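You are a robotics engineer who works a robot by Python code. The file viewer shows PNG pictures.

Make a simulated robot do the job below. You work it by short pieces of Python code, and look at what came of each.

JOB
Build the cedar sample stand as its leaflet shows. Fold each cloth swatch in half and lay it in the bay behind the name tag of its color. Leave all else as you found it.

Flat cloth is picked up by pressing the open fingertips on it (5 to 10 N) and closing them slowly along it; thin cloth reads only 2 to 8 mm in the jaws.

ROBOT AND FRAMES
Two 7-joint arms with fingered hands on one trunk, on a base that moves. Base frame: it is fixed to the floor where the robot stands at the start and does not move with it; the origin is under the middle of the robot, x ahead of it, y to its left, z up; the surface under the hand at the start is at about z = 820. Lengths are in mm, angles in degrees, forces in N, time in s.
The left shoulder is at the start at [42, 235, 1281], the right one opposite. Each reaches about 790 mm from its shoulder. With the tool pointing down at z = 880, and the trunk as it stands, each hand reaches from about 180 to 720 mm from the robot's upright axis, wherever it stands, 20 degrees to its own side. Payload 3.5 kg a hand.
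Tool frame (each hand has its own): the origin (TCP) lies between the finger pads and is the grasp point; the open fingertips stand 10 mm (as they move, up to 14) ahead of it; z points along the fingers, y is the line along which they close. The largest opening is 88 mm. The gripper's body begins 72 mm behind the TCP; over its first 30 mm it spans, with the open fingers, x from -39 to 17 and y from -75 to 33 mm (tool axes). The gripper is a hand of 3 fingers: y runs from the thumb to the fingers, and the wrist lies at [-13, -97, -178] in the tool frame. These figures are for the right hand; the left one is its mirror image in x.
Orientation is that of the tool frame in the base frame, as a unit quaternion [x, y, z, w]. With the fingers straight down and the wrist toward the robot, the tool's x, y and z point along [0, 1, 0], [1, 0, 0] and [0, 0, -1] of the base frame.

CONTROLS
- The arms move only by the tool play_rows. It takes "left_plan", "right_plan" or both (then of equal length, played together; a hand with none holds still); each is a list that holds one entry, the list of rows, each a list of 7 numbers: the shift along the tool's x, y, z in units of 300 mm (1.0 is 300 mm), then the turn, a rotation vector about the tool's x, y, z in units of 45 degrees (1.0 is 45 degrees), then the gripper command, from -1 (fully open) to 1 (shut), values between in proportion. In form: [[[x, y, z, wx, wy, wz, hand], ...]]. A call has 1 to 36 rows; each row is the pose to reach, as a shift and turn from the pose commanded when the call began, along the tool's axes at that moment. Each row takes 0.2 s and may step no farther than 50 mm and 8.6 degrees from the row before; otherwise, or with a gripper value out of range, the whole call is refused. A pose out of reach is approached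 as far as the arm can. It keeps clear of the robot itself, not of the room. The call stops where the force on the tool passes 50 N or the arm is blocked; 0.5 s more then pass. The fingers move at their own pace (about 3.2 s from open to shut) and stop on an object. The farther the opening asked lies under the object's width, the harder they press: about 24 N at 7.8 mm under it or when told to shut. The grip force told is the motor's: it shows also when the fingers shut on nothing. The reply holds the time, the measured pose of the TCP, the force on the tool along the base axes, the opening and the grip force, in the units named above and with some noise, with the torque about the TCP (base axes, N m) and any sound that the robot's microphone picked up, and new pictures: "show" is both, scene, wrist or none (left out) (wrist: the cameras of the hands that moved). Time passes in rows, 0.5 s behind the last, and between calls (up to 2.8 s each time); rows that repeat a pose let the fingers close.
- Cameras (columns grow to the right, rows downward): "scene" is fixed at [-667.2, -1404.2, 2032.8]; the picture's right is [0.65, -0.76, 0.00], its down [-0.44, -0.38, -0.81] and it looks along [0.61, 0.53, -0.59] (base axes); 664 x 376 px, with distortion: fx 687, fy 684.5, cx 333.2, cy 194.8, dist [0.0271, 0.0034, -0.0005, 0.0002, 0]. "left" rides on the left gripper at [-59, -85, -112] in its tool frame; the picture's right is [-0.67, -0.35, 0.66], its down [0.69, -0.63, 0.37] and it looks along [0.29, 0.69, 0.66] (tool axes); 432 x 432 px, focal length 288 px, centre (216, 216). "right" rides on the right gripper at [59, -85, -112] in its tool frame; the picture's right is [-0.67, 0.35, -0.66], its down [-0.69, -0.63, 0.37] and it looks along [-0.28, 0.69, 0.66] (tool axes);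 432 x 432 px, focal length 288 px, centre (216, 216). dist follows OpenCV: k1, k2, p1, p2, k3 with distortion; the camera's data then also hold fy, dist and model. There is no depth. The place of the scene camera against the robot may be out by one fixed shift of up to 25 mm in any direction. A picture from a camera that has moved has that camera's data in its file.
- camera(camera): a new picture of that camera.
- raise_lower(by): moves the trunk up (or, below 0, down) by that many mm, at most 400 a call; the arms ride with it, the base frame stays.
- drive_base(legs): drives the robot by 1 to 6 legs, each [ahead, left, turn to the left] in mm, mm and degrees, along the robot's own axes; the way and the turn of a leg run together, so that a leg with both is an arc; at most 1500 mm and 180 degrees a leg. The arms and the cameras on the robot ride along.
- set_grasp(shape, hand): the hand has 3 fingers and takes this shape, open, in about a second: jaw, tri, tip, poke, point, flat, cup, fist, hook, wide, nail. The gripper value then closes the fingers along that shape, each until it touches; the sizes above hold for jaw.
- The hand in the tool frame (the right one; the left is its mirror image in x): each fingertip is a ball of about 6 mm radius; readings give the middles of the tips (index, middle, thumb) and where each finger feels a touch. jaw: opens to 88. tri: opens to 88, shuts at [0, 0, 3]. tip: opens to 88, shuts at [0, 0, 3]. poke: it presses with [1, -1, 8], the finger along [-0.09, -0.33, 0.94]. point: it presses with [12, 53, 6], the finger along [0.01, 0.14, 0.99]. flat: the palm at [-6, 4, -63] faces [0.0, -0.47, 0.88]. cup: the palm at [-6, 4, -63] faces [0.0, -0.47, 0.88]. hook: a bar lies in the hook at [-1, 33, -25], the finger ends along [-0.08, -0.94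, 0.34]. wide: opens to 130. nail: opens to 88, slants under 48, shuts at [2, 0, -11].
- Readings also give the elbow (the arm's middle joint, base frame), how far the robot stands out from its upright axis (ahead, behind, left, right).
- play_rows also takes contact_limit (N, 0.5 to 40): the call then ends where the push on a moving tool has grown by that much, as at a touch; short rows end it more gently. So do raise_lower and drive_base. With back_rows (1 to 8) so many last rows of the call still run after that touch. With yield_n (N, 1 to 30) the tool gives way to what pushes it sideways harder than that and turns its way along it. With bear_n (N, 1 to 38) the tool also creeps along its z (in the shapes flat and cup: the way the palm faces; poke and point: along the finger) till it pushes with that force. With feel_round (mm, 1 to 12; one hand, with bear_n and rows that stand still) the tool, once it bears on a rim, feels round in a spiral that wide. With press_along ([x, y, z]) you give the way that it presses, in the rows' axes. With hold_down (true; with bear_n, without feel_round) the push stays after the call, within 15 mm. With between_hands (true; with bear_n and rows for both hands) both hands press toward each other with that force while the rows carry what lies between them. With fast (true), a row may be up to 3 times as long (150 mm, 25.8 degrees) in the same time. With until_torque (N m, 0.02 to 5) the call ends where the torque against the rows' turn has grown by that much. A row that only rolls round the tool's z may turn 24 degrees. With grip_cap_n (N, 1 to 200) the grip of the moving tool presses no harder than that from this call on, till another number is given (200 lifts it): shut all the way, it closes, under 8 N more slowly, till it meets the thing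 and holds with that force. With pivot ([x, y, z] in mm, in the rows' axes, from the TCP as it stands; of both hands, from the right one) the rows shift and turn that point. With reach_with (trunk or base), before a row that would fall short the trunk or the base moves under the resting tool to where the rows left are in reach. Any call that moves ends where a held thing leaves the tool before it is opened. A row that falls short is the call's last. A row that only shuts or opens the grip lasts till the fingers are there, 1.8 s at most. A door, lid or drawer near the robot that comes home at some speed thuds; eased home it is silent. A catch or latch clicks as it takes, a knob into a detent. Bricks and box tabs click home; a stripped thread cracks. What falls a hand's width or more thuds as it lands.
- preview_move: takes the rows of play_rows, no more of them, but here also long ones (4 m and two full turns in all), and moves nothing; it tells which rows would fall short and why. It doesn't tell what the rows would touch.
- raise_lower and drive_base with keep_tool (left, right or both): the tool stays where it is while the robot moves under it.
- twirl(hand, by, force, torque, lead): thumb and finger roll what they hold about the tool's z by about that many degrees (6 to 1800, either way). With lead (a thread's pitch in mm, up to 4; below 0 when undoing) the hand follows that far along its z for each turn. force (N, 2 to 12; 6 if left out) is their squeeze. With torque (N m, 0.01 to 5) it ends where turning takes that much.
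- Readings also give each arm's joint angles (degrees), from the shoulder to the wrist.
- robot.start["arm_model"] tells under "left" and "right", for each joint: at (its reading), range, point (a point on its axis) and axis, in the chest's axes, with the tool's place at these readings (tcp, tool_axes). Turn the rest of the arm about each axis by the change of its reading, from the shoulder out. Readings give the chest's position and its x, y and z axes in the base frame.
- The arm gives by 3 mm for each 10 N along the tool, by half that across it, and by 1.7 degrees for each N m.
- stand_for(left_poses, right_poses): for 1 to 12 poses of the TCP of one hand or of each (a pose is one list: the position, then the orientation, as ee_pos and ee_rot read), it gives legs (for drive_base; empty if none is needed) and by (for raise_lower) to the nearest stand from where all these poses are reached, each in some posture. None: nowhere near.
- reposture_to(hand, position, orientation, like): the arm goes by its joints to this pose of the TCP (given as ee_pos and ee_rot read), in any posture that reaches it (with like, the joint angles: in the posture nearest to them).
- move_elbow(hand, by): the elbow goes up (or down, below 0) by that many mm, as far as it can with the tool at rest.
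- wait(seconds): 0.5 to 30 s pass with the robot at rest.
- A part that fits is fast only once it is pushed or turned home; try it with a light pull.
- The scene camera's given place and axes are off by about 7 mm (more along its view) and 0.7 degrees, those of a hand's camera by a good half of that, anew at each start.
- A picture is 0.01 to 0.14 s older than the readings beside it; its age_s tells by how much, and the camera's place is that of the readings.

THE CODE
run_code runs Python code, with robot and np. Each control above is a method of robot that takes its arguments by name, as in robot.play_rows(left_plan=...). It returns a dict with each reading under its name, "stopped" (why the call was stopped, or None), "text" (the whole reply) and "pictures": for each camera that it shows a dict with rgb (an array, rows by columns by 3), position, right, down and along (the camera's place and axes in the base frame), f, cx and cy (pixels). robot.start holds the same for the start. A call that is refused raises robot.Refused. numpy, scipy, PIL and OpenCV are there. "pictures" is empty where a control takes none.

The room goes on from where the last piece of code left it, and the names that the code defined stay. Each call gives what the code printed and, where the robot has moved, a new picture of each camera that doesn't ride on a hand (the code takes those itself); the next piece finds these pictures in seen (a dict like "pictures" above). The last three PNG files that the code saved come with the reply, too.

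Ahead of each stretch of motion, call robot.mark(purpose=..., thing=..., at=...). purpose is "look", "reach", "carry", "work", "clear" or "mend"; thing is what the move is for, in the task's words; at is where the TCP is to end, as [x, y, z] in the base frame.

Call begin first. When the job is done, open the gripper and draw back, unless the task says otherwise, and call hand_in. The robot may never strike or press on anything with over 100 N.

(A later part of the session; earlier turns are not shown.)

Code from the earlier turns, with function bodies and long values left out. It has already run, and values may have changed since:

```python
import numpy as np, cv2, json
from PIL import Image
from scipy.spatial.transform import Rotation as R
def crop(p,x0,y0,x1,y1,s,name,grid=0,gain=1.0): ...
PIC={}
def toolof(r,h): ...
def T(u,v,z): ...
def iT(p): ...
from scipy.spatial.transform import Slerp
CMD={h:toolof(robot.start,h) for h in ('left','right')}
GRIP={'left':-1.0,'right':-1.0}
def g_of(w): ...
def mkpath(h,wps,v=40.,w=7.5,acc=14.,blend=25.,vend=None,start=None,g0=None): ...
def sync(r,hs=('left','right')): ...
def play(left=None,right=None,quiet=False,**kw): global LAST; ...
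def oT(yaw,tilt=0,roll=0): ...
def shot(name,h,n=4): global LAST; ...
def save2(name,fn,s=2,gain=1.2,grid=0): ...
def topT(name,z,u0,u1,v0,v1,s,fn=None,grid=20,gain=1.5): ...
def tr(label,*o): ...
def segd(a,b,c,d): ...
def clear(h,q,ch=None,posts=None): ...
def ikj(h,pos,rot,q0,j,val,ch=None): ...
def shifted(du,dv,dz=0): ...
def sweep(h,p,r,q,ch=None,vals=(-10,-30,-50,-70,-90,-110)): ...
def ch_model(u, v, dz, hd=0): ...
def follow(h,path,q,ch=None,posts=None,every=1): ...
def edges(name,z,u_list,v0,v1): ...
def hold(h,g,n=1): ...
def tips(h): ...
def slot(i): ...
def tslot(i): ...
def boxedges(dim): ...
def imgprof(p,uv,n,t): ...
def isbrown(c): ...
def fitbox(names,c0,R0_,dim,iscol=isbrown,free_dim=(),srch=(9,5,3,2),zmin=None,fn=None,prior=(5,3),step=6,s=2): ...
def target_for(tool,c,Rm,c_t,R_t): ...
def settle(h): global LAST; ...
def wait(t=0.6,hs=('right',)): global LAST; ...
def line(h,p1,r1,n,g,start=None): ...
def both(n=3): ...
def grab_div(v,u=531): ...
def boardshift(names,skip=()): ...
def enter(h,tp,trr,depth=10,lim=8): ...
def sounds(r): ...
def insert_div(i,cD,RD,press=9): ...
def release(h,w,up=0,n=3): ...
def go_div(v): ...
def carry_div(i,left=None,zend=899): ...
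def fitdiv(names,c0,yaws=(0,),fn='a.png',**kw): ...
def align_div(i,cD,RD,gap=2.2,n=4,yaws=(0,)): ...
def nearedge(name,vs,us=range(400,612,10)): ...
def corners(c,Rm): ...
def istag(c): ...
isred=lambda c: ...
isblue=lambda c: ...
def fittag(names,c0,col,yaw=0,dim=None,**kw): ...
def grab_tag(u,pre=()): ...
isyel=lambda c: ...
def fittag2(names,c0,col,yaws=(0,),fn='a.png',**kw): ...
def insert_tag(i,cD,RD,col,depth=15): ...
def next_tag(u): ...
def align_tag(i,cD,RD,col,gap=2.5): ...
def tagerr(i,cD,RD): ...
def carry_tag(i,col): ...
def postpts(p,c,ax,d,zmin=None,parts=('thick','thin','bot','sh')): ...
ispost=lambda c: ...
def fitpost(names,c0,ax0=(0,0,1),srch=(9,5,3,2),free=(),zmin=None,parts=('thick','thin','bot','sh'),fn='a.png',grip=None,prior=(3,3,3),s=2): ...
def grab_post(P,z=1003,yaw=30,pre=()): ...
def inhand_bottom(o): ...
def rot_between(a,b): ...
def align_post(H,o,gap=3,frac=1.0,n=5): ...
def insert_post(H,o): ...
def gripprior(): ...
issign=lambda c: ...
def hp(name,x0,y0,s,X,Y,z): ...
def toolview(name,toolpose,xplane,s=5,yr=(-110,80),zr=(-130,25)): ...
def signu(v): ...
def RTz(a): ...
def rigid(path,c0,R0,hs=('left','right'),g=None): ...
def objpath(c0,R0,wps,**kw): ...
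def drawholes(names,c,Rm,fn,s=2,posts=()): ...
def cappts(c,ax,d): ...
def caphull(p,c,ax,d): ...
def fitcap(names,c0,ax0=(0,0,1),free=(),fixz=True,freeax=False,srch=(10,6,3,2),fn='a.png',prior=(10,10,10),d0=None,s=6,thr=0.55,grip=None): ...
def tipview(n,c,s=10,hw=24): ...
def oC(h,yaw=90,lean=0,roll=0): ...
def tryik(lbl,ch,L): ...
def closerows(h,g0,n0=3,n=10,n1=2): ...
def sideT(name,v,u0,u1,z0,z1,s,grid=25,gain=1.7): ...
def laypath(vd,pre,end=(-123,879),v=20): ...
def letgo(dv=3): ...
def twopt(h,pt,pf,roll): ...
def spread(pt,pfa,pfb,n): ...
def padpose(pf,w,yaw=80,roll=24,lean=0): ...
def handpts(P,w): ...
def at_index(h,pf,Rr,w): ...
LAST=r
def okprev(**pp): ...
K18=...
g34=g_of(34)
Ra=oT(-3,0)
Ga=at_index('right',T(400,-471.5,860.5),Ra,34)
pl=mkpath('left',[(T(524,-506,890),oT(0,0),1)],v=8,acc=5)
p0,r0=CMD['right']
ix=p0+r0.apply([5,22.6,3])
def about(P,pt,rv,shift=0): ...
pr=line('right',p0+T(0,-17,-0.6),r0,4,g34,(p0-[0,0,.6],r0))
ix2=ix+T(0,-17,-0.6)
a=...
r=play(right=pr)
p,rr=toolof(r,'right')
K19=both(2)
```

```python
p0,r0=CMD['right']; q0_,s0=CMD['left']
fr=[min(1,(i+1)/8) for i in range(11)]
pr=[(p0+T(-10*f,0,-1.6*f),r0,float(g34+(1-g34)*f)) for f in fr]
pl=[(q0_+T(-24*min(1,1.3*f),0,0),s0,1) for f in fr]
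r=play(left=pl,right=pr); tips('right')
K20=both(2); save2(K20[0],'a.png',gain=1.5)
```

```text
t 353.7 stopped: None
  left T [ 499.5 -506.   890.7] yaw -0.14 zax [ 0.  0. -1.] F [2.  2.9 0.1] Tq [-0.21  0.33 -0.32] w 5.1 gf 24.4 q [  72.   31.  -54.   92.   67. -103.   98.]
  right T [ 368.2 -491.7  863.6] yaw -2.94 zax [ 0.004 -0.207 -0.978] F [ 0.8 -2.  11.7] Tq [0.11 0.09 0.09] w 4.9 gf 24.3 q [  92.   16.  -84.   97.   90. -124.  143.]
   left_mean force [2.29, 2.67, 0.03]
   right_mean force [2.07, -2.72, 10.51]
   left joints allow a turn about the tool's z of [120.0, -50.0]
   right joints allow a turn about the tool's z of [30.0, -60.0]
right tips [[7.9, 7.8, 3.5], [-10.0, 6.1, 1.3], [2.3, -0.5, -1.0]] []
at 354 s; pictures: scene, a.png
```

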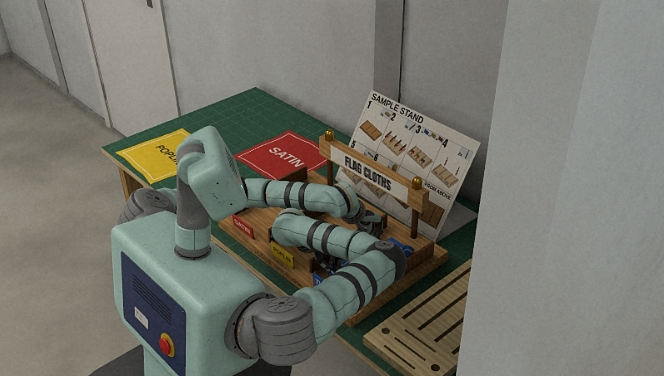

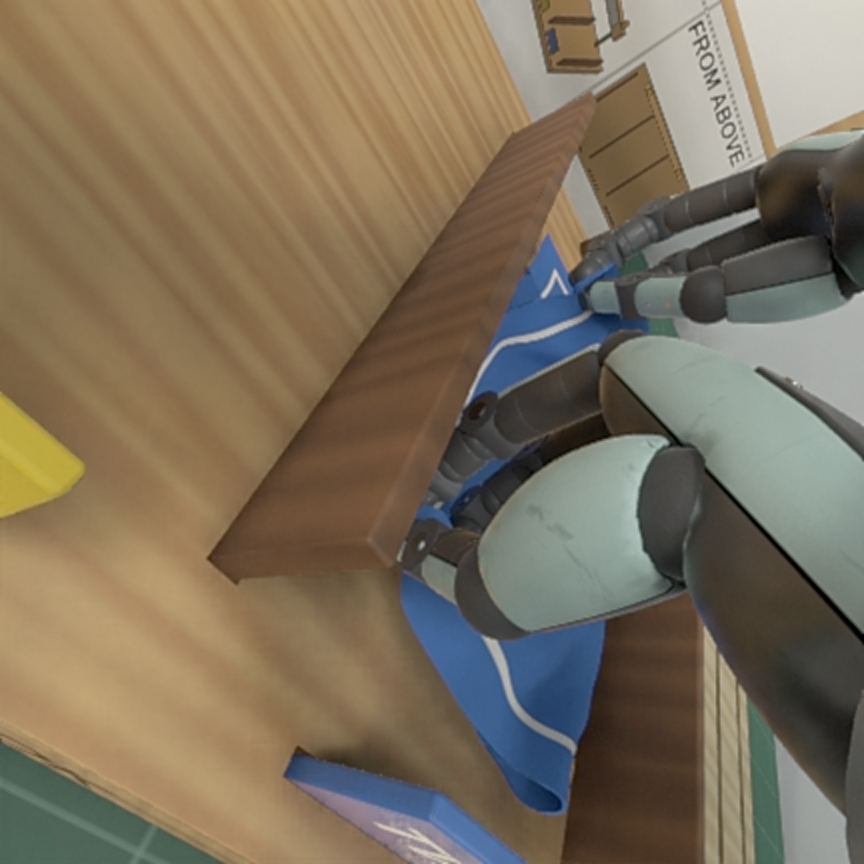

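```python
sync(LAST)
pr=mkpath('right',[(CMD['right'][0]+T(0,-3,16),CMD['right'][1],1),(T(366,-535,950),oT(6,0),1)],v=16,acc=5,blend=8)
pl=mkpath('left',[(T(502,-535,950),oT(0,0),1)],v=12,acc=4)
pl=hold('left',1,max(0,len(pr)-len(pl)))+pl
if okprev(left=pl,right=pr):
    r=play(left=pl,right=pr)
    K21=both(2); save2(K21[0],'a.png',gain=1.5); save2(K21[1],'b.png',gain=1.5)
    a=[topT(n,853,290,650,-650,-430,2.5,None,25,1.6) for n in K21]
    Image.fromarray(np.hstack(a)).save('c.png')
```

```text
t 355.9 stopped: None
  left T [ 502.3 -535.8  949.5] yaw 0.35 zax [-0.001  0.001 -1.   ] F [-0.6  2.8 -0.9] Tq [-0.16 -0.04 -0.37] w 5.1 gf 24.7 q [  79.   28.  -52.   89.   75. -112.  102.]
  right T [ 365.7 -535.6  946.7] yaw 5.86 zax [-0.002 -0.006 -1.   ] F [-0.4 -1.3  0.7] Tq [0.1  0.14 0.01] w 4.3 gf 23.8 q [  90.   35.  -70.  117.   89. -116.  131.]
   left joints allow a turn about the tool's z of [120.0, -50.0]
   right joints allow a turn about the tool's z of [40.0, -70.0]
at 356 s; pictures: scene, a.png, b.png, c.png
```

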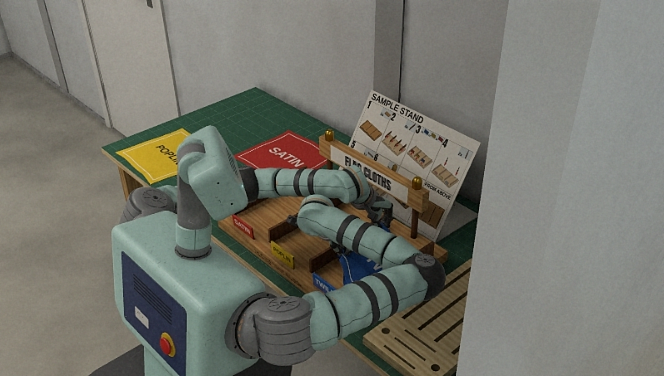

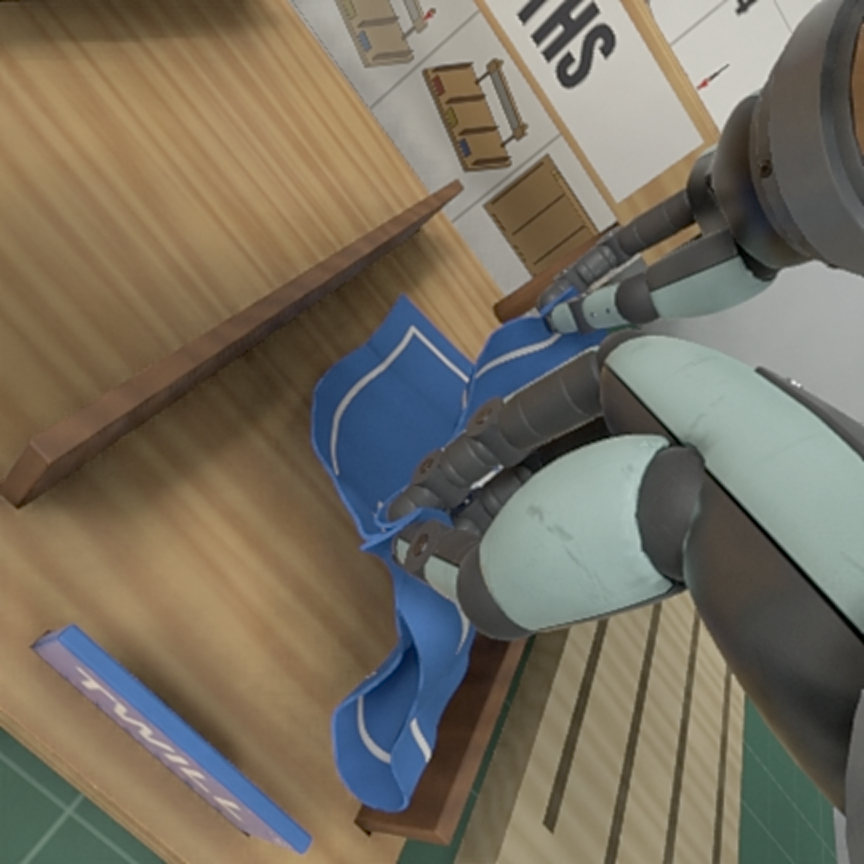

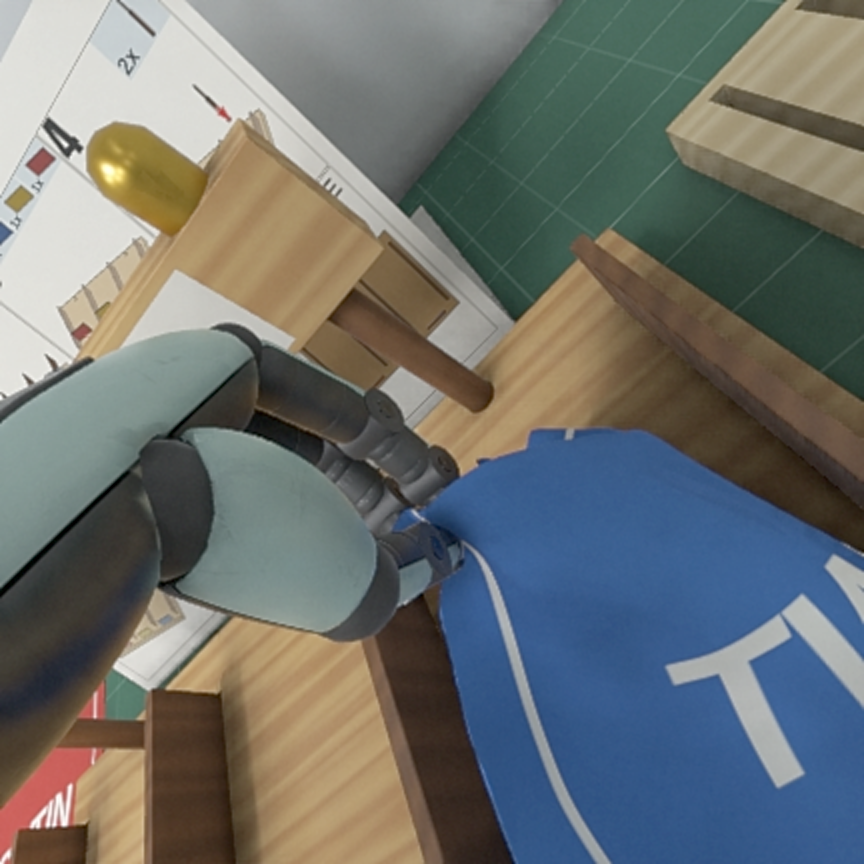

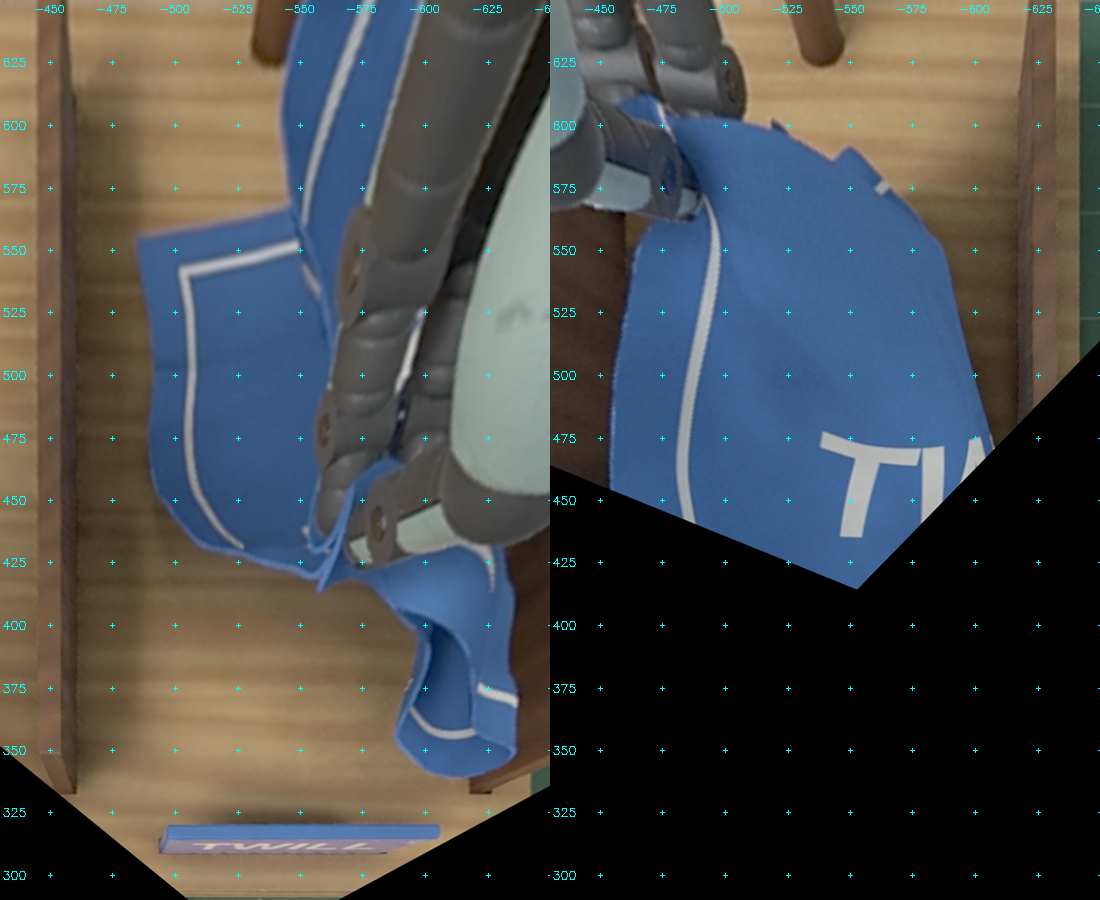

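```python
shot('Rn','right',8)
crop(PIC['Rn'],150,220,260,410,6,'a.png',0,1.9)
shot('S13','scene',8); crop(PIC['S13'],300,210,420,310,8,'b.png',0,1.7)
```

```text
at 356 s; pictures: a.png, b.png
```

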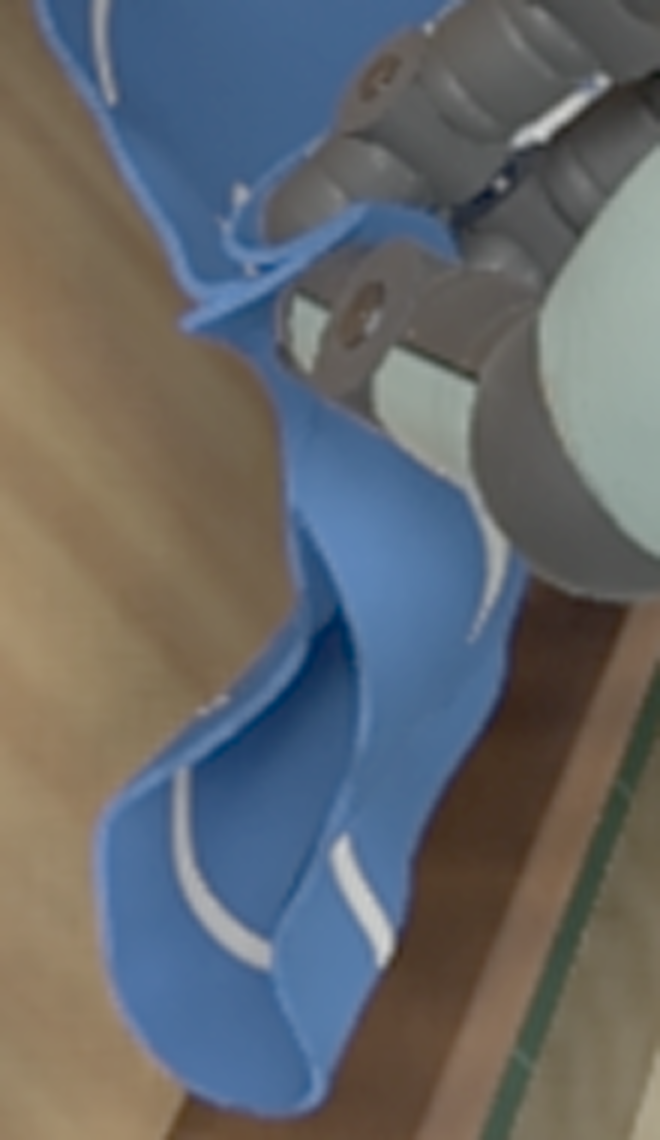

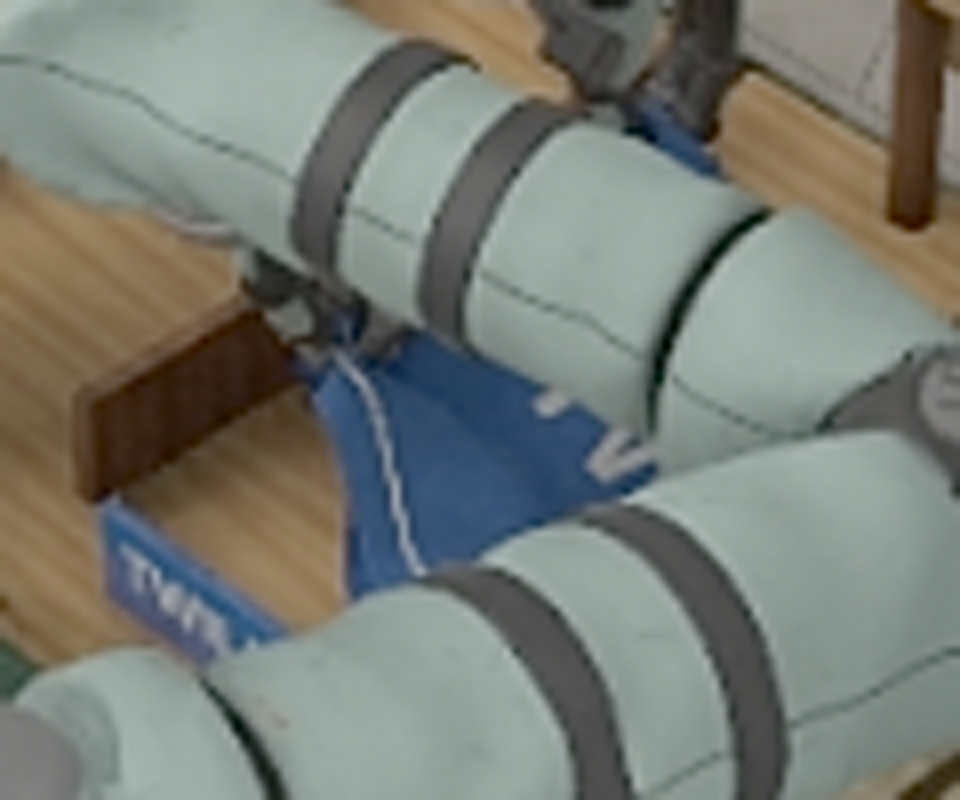

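```python
sync(LAST)
def pairpath(WL,WR,v=20,acc=5,blend=14,hs=('left','right')):
    """both hands through matching waypoints (pos,rot), in step"""
    Ls=[np.array(CMD[hs[0]][0])]+[w[0] for w in WL]; Rs=[np.array(CMD[hs[1]][0])]+[w[0] for w in WR]
    QL=[CMD[hs[0]][1]]+[w[1] for w in WL]; QR=[CMD[hs[1]][1]]+[w[1] for w in WR]
    seg=[max(np.linalg.norm(Ls[i+1]-Ls[i]),np.linalg.norm(Rs[i+1]-Rs[i]),np.degrees((QL[i].inv()*QL[i+1]).magnitude())*v/7,np.degrees((QR[i].inv()*QR[i+1]).magnitude())*v/7,1e-3) for i in range(len(WL))]
    s=np.r_[0,np.cumsum(seg)]; Lt=s[-1]; ts=np.linspace(0,Lt,400)
    vel=np.minimum(v,np.minimum(np.sqrt(2*acc*ts+(acc/2)**2),np.sqrt(2*acc*(Lt-ts)+(acc/2)**2)))
    tt=np.r_[0,np.cumsum(np.diff(ts)/((vel[1:]+vel[:-1])/2))]; n=max(1,int(np.ceil(tt[-1]))); out={h:[] for h in hs}
    for t in np.interp(np.arange(1,n+1)*tt[-1]/n,tt,ts):
        b=min(blend,t,Lt-t); tq=np.linspace(t-b,t+b,9).clip(0,Lt)
        for h,P,Q in ((hs[0],np.array(Ls),QL),(hs[1],np.array(Rs),QR)):
            out[h].append((np.array([np.interp(tq,s,P[:,k]).mean() for k in range(3)]),Slerp(s,R.concatenate(Q))(tq).mean(),GRIP[h]))
    return out
o0=oT(0,0); o6=oT(6,0)
pp=pairpath([(T(503,-598,950),o0),(T(500,-610,932),o0)],[(T(372,-558,945),o6),(T(372,-564,930),o6)],v=14,acc=5,blend=8)
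if okprev(**pp):
    r=play(**pp)
    K22=both(2); save2(K22[0],'a.png',gain=1.5); save2(K22[1],'b.png',gain=1.5)
    a=[topT(n,853,290,650,-650,-430,2.5,None,25,1.6) for n in K22]
    Image.fromarray(np.hstack(a)).save('c.png')
```

```text
t 358.7 stopped: None
  left T [ 499.5 -609.2  931.8] yaw -0.14 zax [ 0.  0. -1.] F [ 0.1  2.3 -1.1] Tq [-0.15 -0.17 -0.39] w 5.1 gf 23.6 q [  83.   16.  -55.   78.   70. -109.  103.]
  right T [ 371.8 -564.   929.7] yaw 5.86 zax [-0.005  0.007 -1.   ] F [0.3 0.  1.2] Tq [-0.2   0.24  0.04] w 4.3 gf 24.3 q [  85.   39.  -70.  120.   84. -113.  127.]
   left joints allow a turn about the tool's z of [110.0, -40.0]
   right joints allow a turn about the tool's z of [30.0, -40.0]
at 359 s; pictures: scene, a.png, b.png, c.png
```

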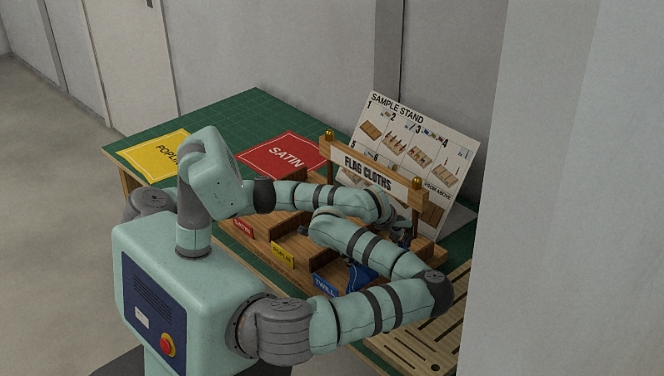

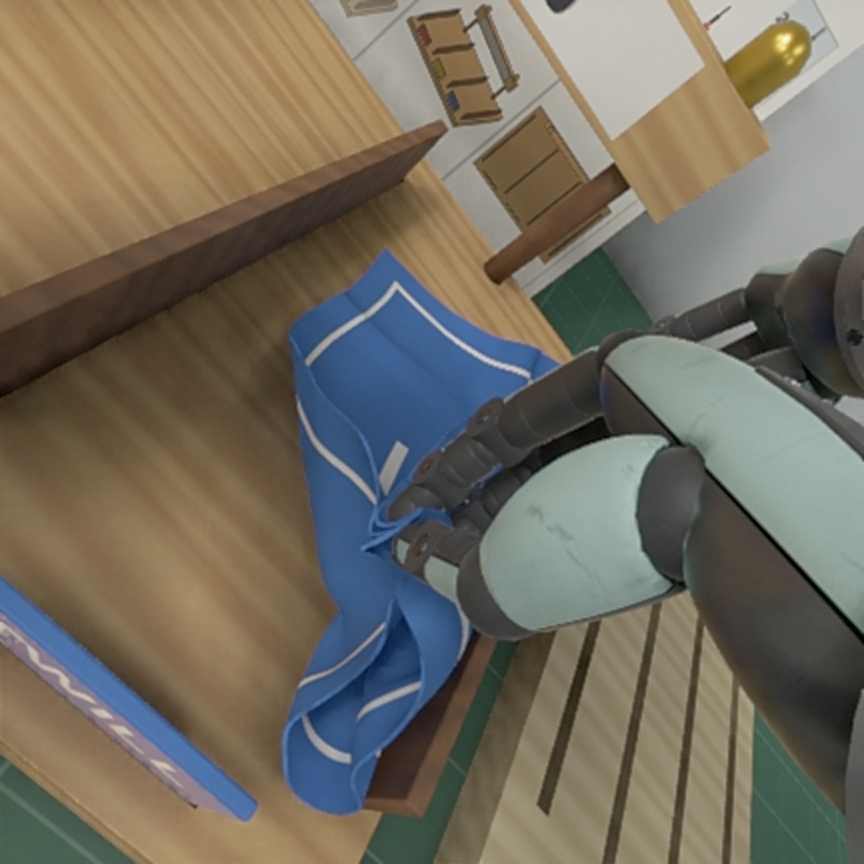

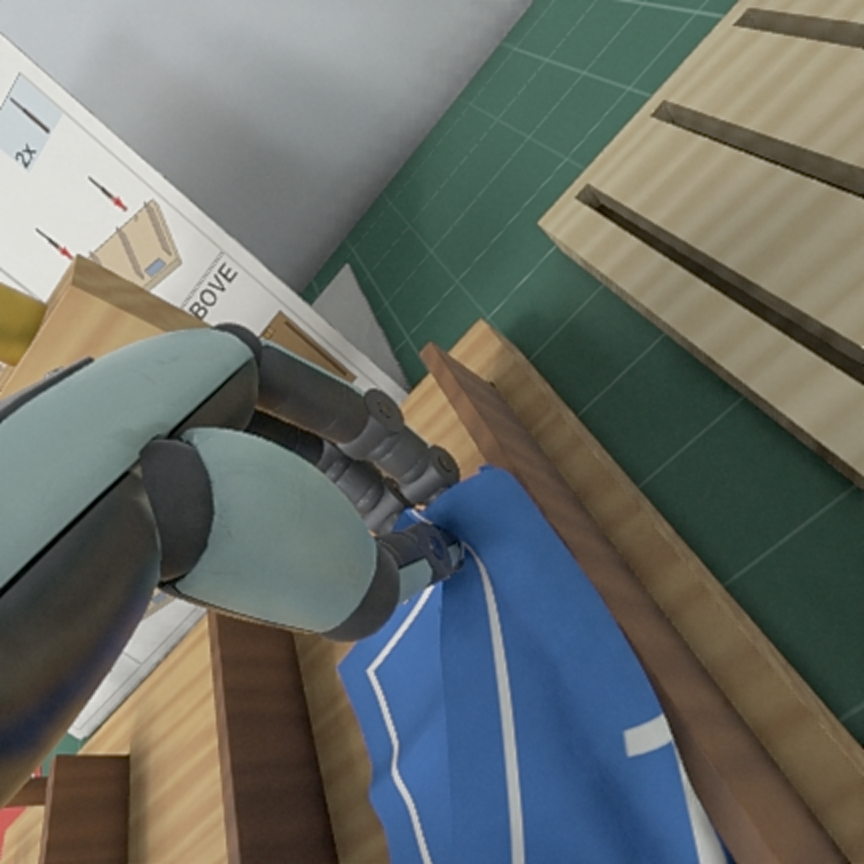

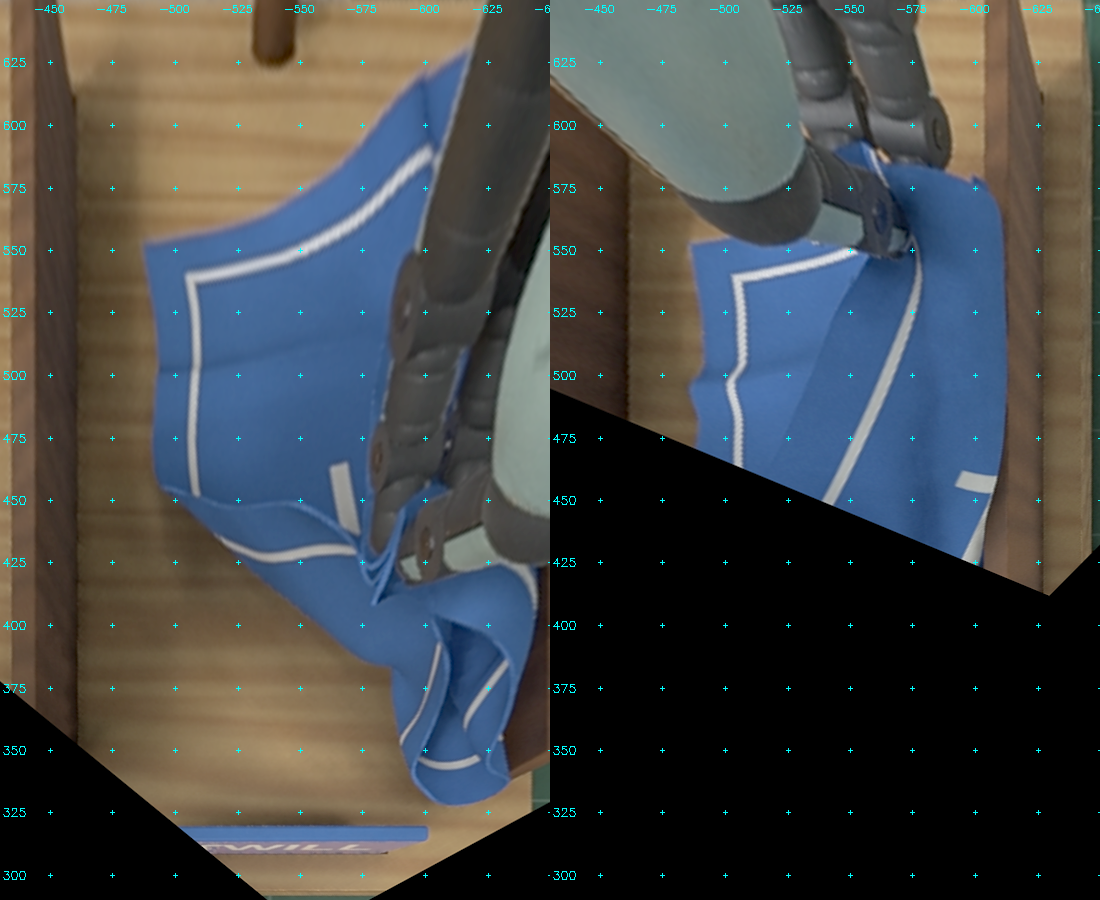

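```python
sync(LAST)
pp=pairpath([(T(490,-570,925),o0),(T(470,-542,895),o0),(T(463,-532,880),o0)],[(T(357,-522,925),o6),(T(338,-490,900),o6),(T(333,-482,886),o6)],v=14,acc=5,blend=10)
if okprev(left=pp['left'][:2],right=pp['right']):
    r=play(**pp)
    K23=both(2); save2(K23[0],'a.png',gain=1.5); save2(K23[1],'b.png',gain=1.5)
    a=[topT(n,853,290,650,-650,-430,2.5,None,25,1.6) for n in K23]
    Image.fromarray(np.hstack(a)).save('c.png')
```

```text
t 361.7 stopped: None
  left T [ 463.4 -531.8  880.2] yaw -0.14 zax [ 0.    -0.003 -1.   ] F [0.7 1.6 0.8] Tq [-0.    0.11 -0.12] w 5.1 gf 24.2 q [  71.   29.  -58.   98.   67. -109.  107.]
  right T [ 332.8 -482.   885.6] yaw 6.35 zax [ 0.  0. -1.] F [-1.9 -2.2 -2.3] Tq [ 0.29 -0.34  0.27] w 4.3 gf 24.3 q [  87.   22.  -78.  112.   81. -117.  139.]
   left joints allow a turn about the tool's z of [140.0, -40.0]
   right joints allow a turn about the tool's z of [20.0, -40.0]
at 362 s; pictures: scene, a.png, b.png, c.png
```

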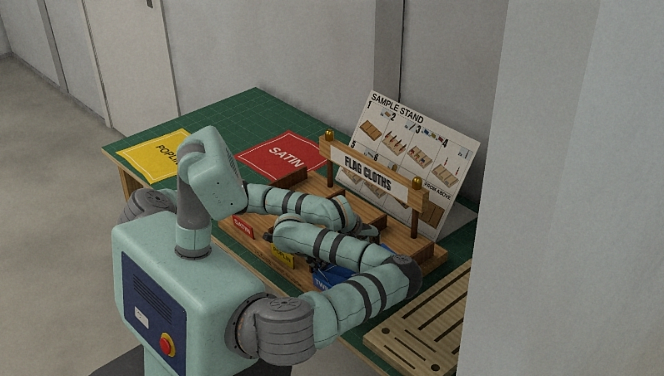

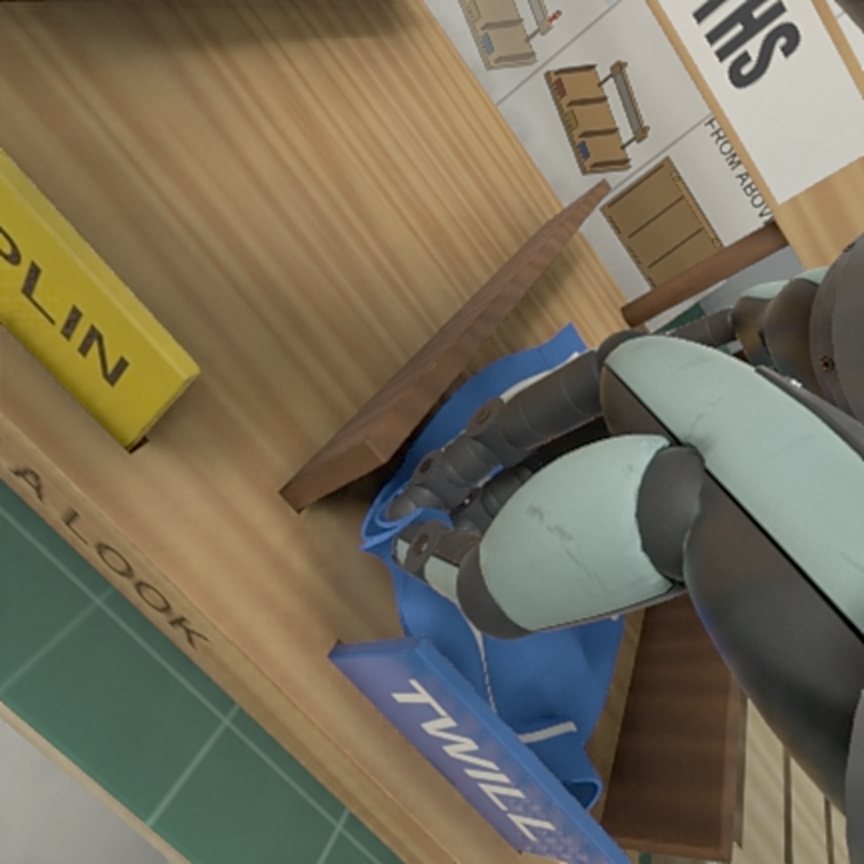

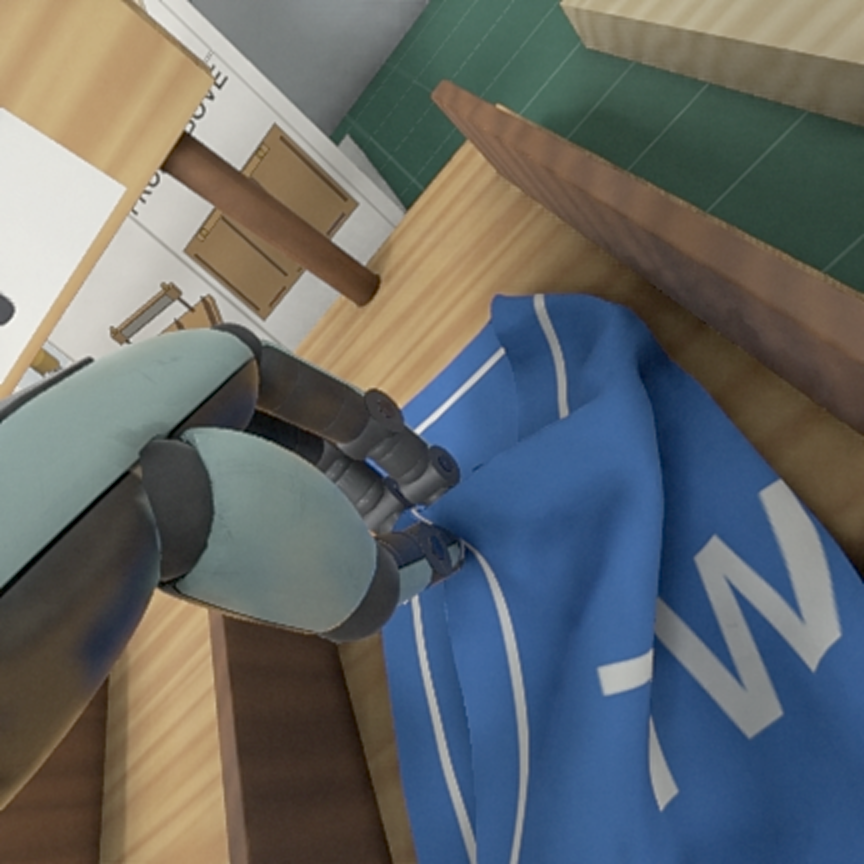

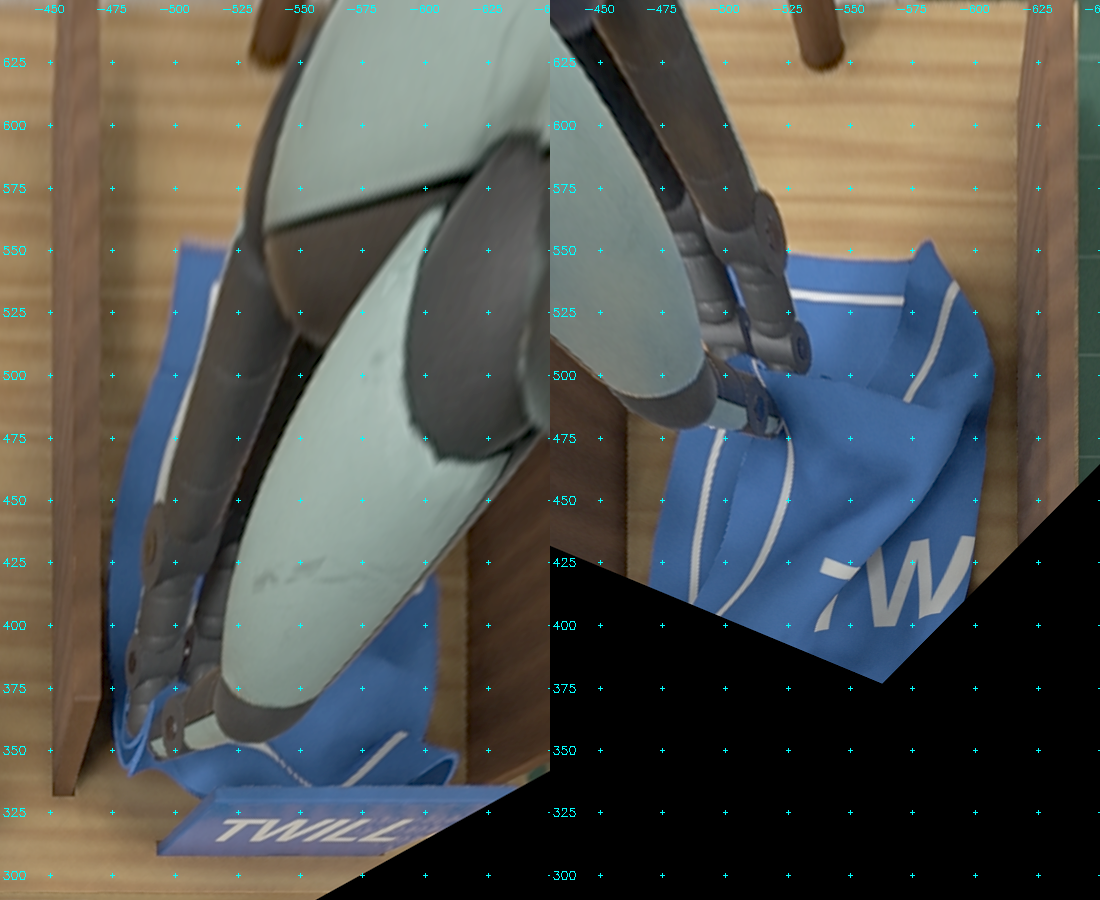

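```python
sync(LAST,['left'])
p0,r0=CMD['left']; p1=T(490,-523,876)
pl=hold('left',1,2)+line('left',p1,r0,5,1)
r=play(left=pl,grip_cap_n=2); print(r['right_wrist_force'],r['right_gripper_width']); tips('left')
K24=both(2); save2(K24[0],'a.png',gain=1.5); save2(K24[1],'b.png',gain=1.5)
```

```text
t 363.5 stopped: None
  left T [ 489.8 -523.   876.1] yaw -0.14 zax [-0.001 -0.001 -1.   ] F [-1.9  2.5  0.3] Tq [-0.29 -0.07 -0.18] w 1.9 gf 2.0 q [  72.   29.  -57.   92.   65. -103.  101.]
   left joints allow a turn about the tool's z of [130.0, -50.0]
[-0.5, -2.5, -2.4] 4.1
left tips [[-5.9, 7.7, 2.4], [9.8, 8.8, 2.8], [-0.7, -5.5, 3.5]] []
at 364 s; pictures: scene, a.png, b.png
```

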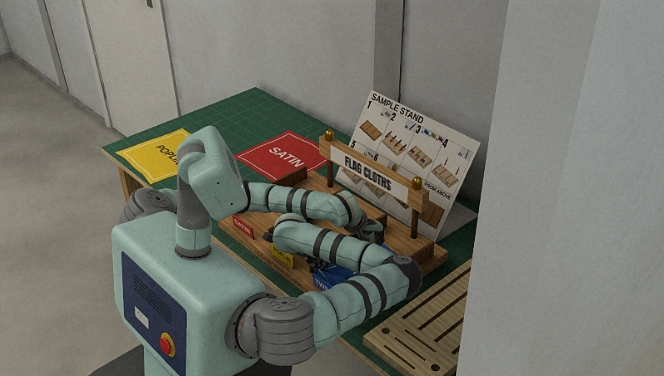

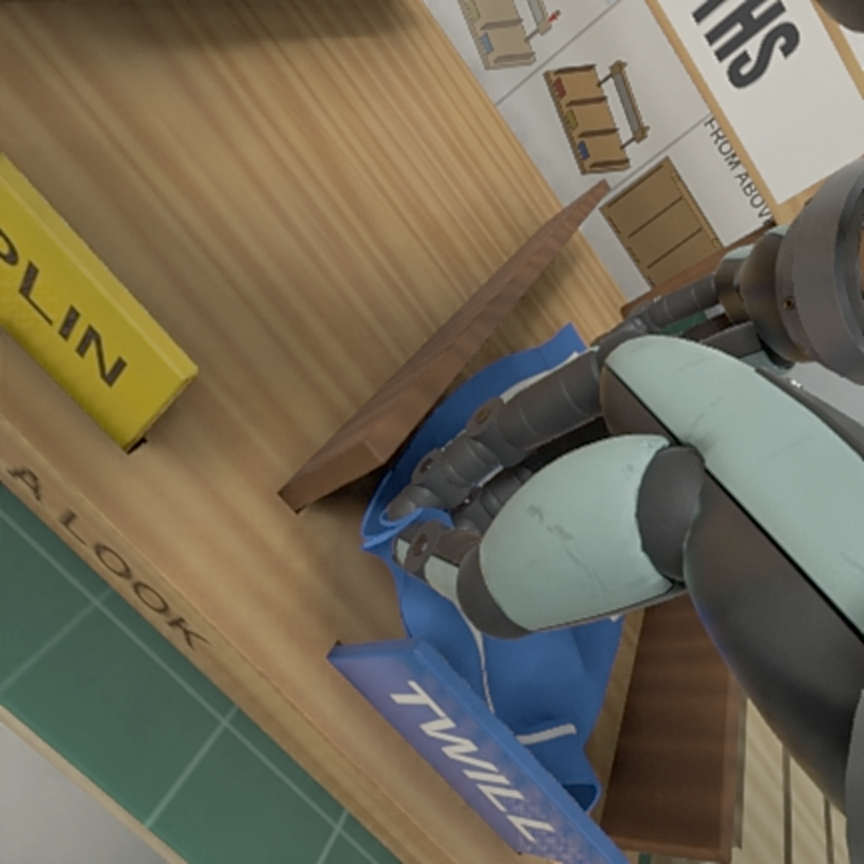

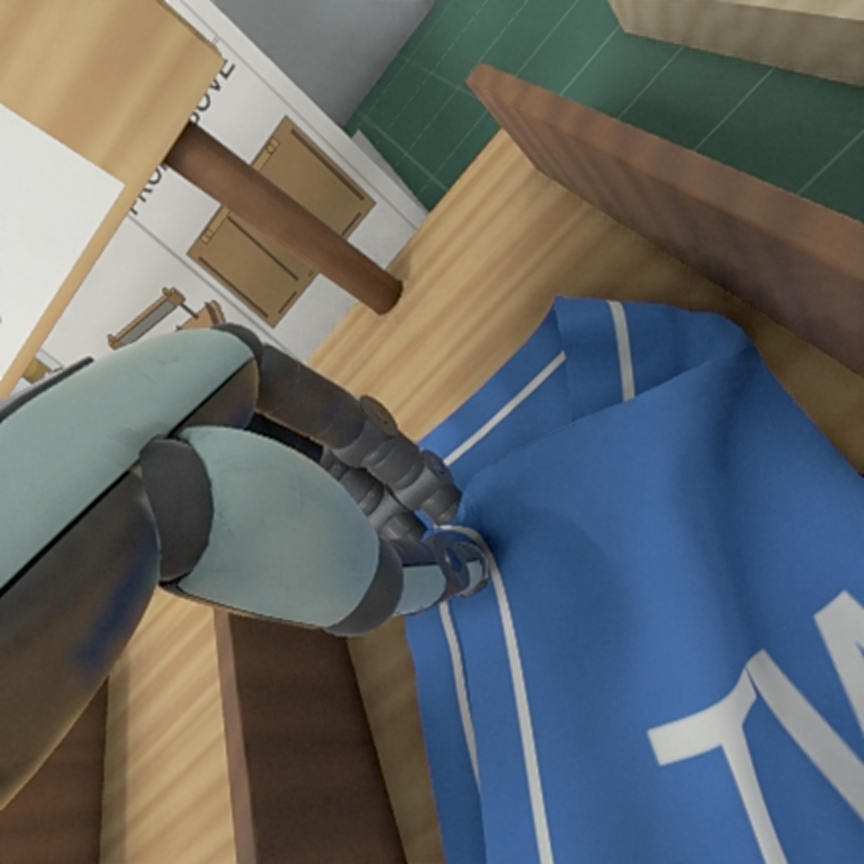

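```python
p0,r0=CMD['left']
pl=line('left',T(515,-514,873),r0,5,1)
r=play(left=pl); print(r['right_wrist_force'],r['right_gripper_width']); tips('left')
K25=both(2); save2(K25[1],'b.png',gain=1.5)
a=[topT(n,853,290,650,-650,-430,2.5,None,25,1.6) for n in K25]
Image.fromarray(np.hstack(a)).save('c.png')
```

```text
t 364.7 stopped: stopped in row 5 (left hand): the held thing left the tool; the commanded pose is now the measured one
  left T [ 511.3 -515.7  873.8] yaw -0.14 zax [-0.001 -0.001 -1.   ] F [-0.   0.3 -0.3] Tq [-0.03 -0.03 -0.13] w 1.6 gf 2.1 q [ 72.  29. -56.  87.  64. -99.  96.]
   left joints allow a turn about the tool's z of [110.0, -60.0]
   stopped in row 5 (left hand) the held thing left the tool; the commanded pose is now the measured one
[-2.1, -1.5, 0.2] 2.4
left tips [[-4.8, 7.0, 3.2], [10.2, 7.6, 3.3], [0.0, -3.3, 2.5]] []
at 365 s; pictures: scene, b.png, c.png
```

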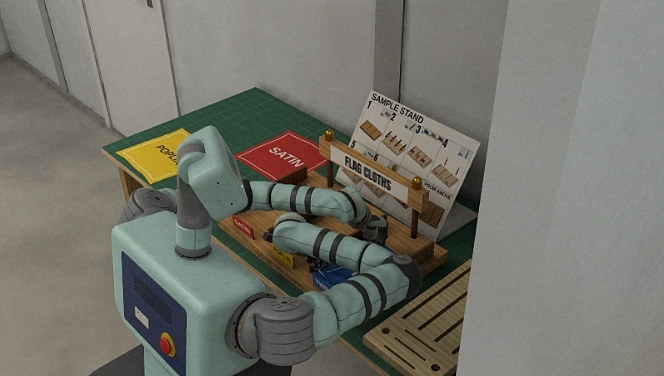

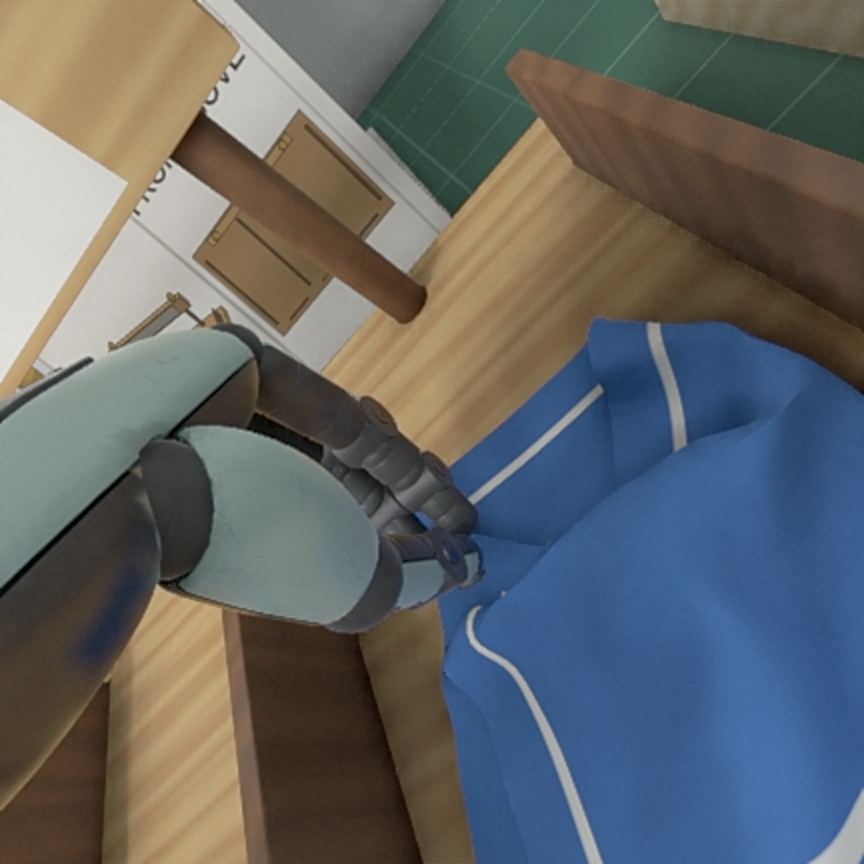

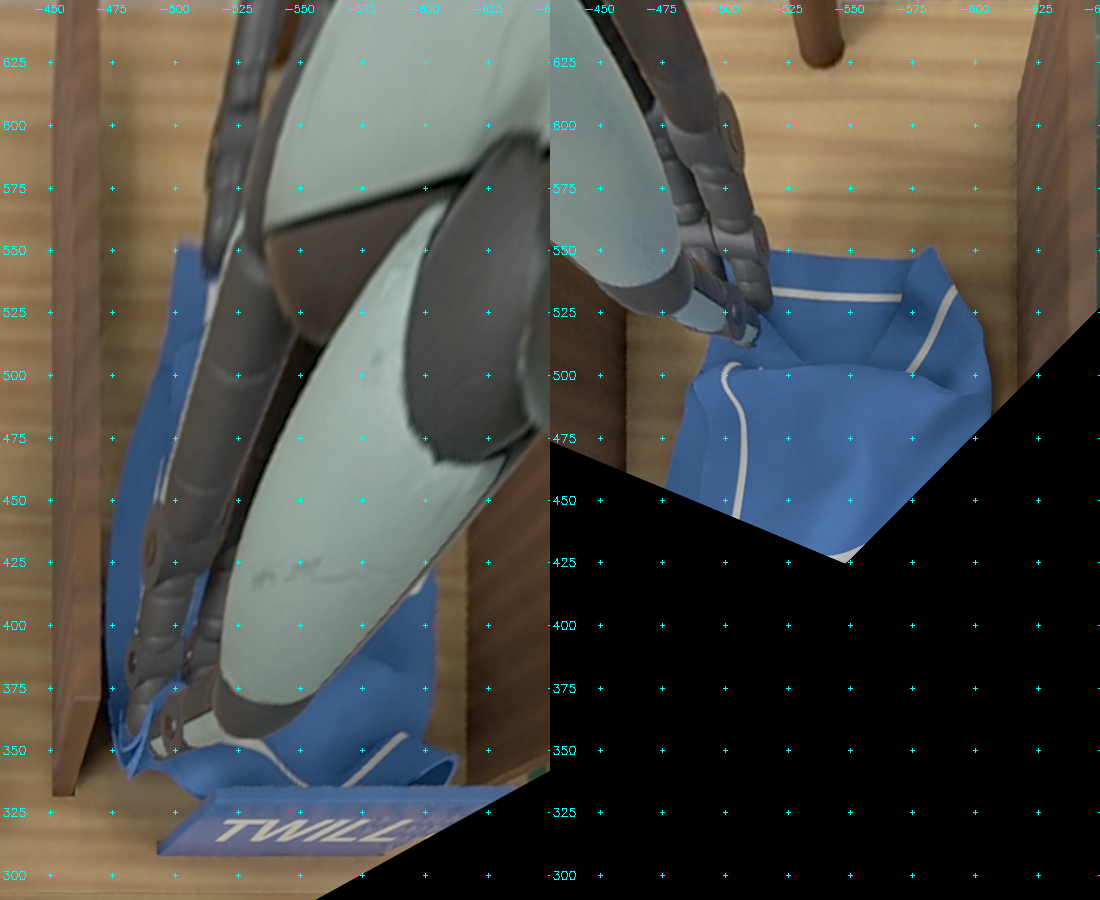

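```python
shot('Ln','left',8); crop(PIC['Ln'],190,140,432,380,4,'a.png',0,2.0)
shot('Rn','right',8); crop(PIC['Rn'],220,130,330,230,8,'b.png',0,2.0)
```

```text
at 365 s; pictures: a.png, b.png
```

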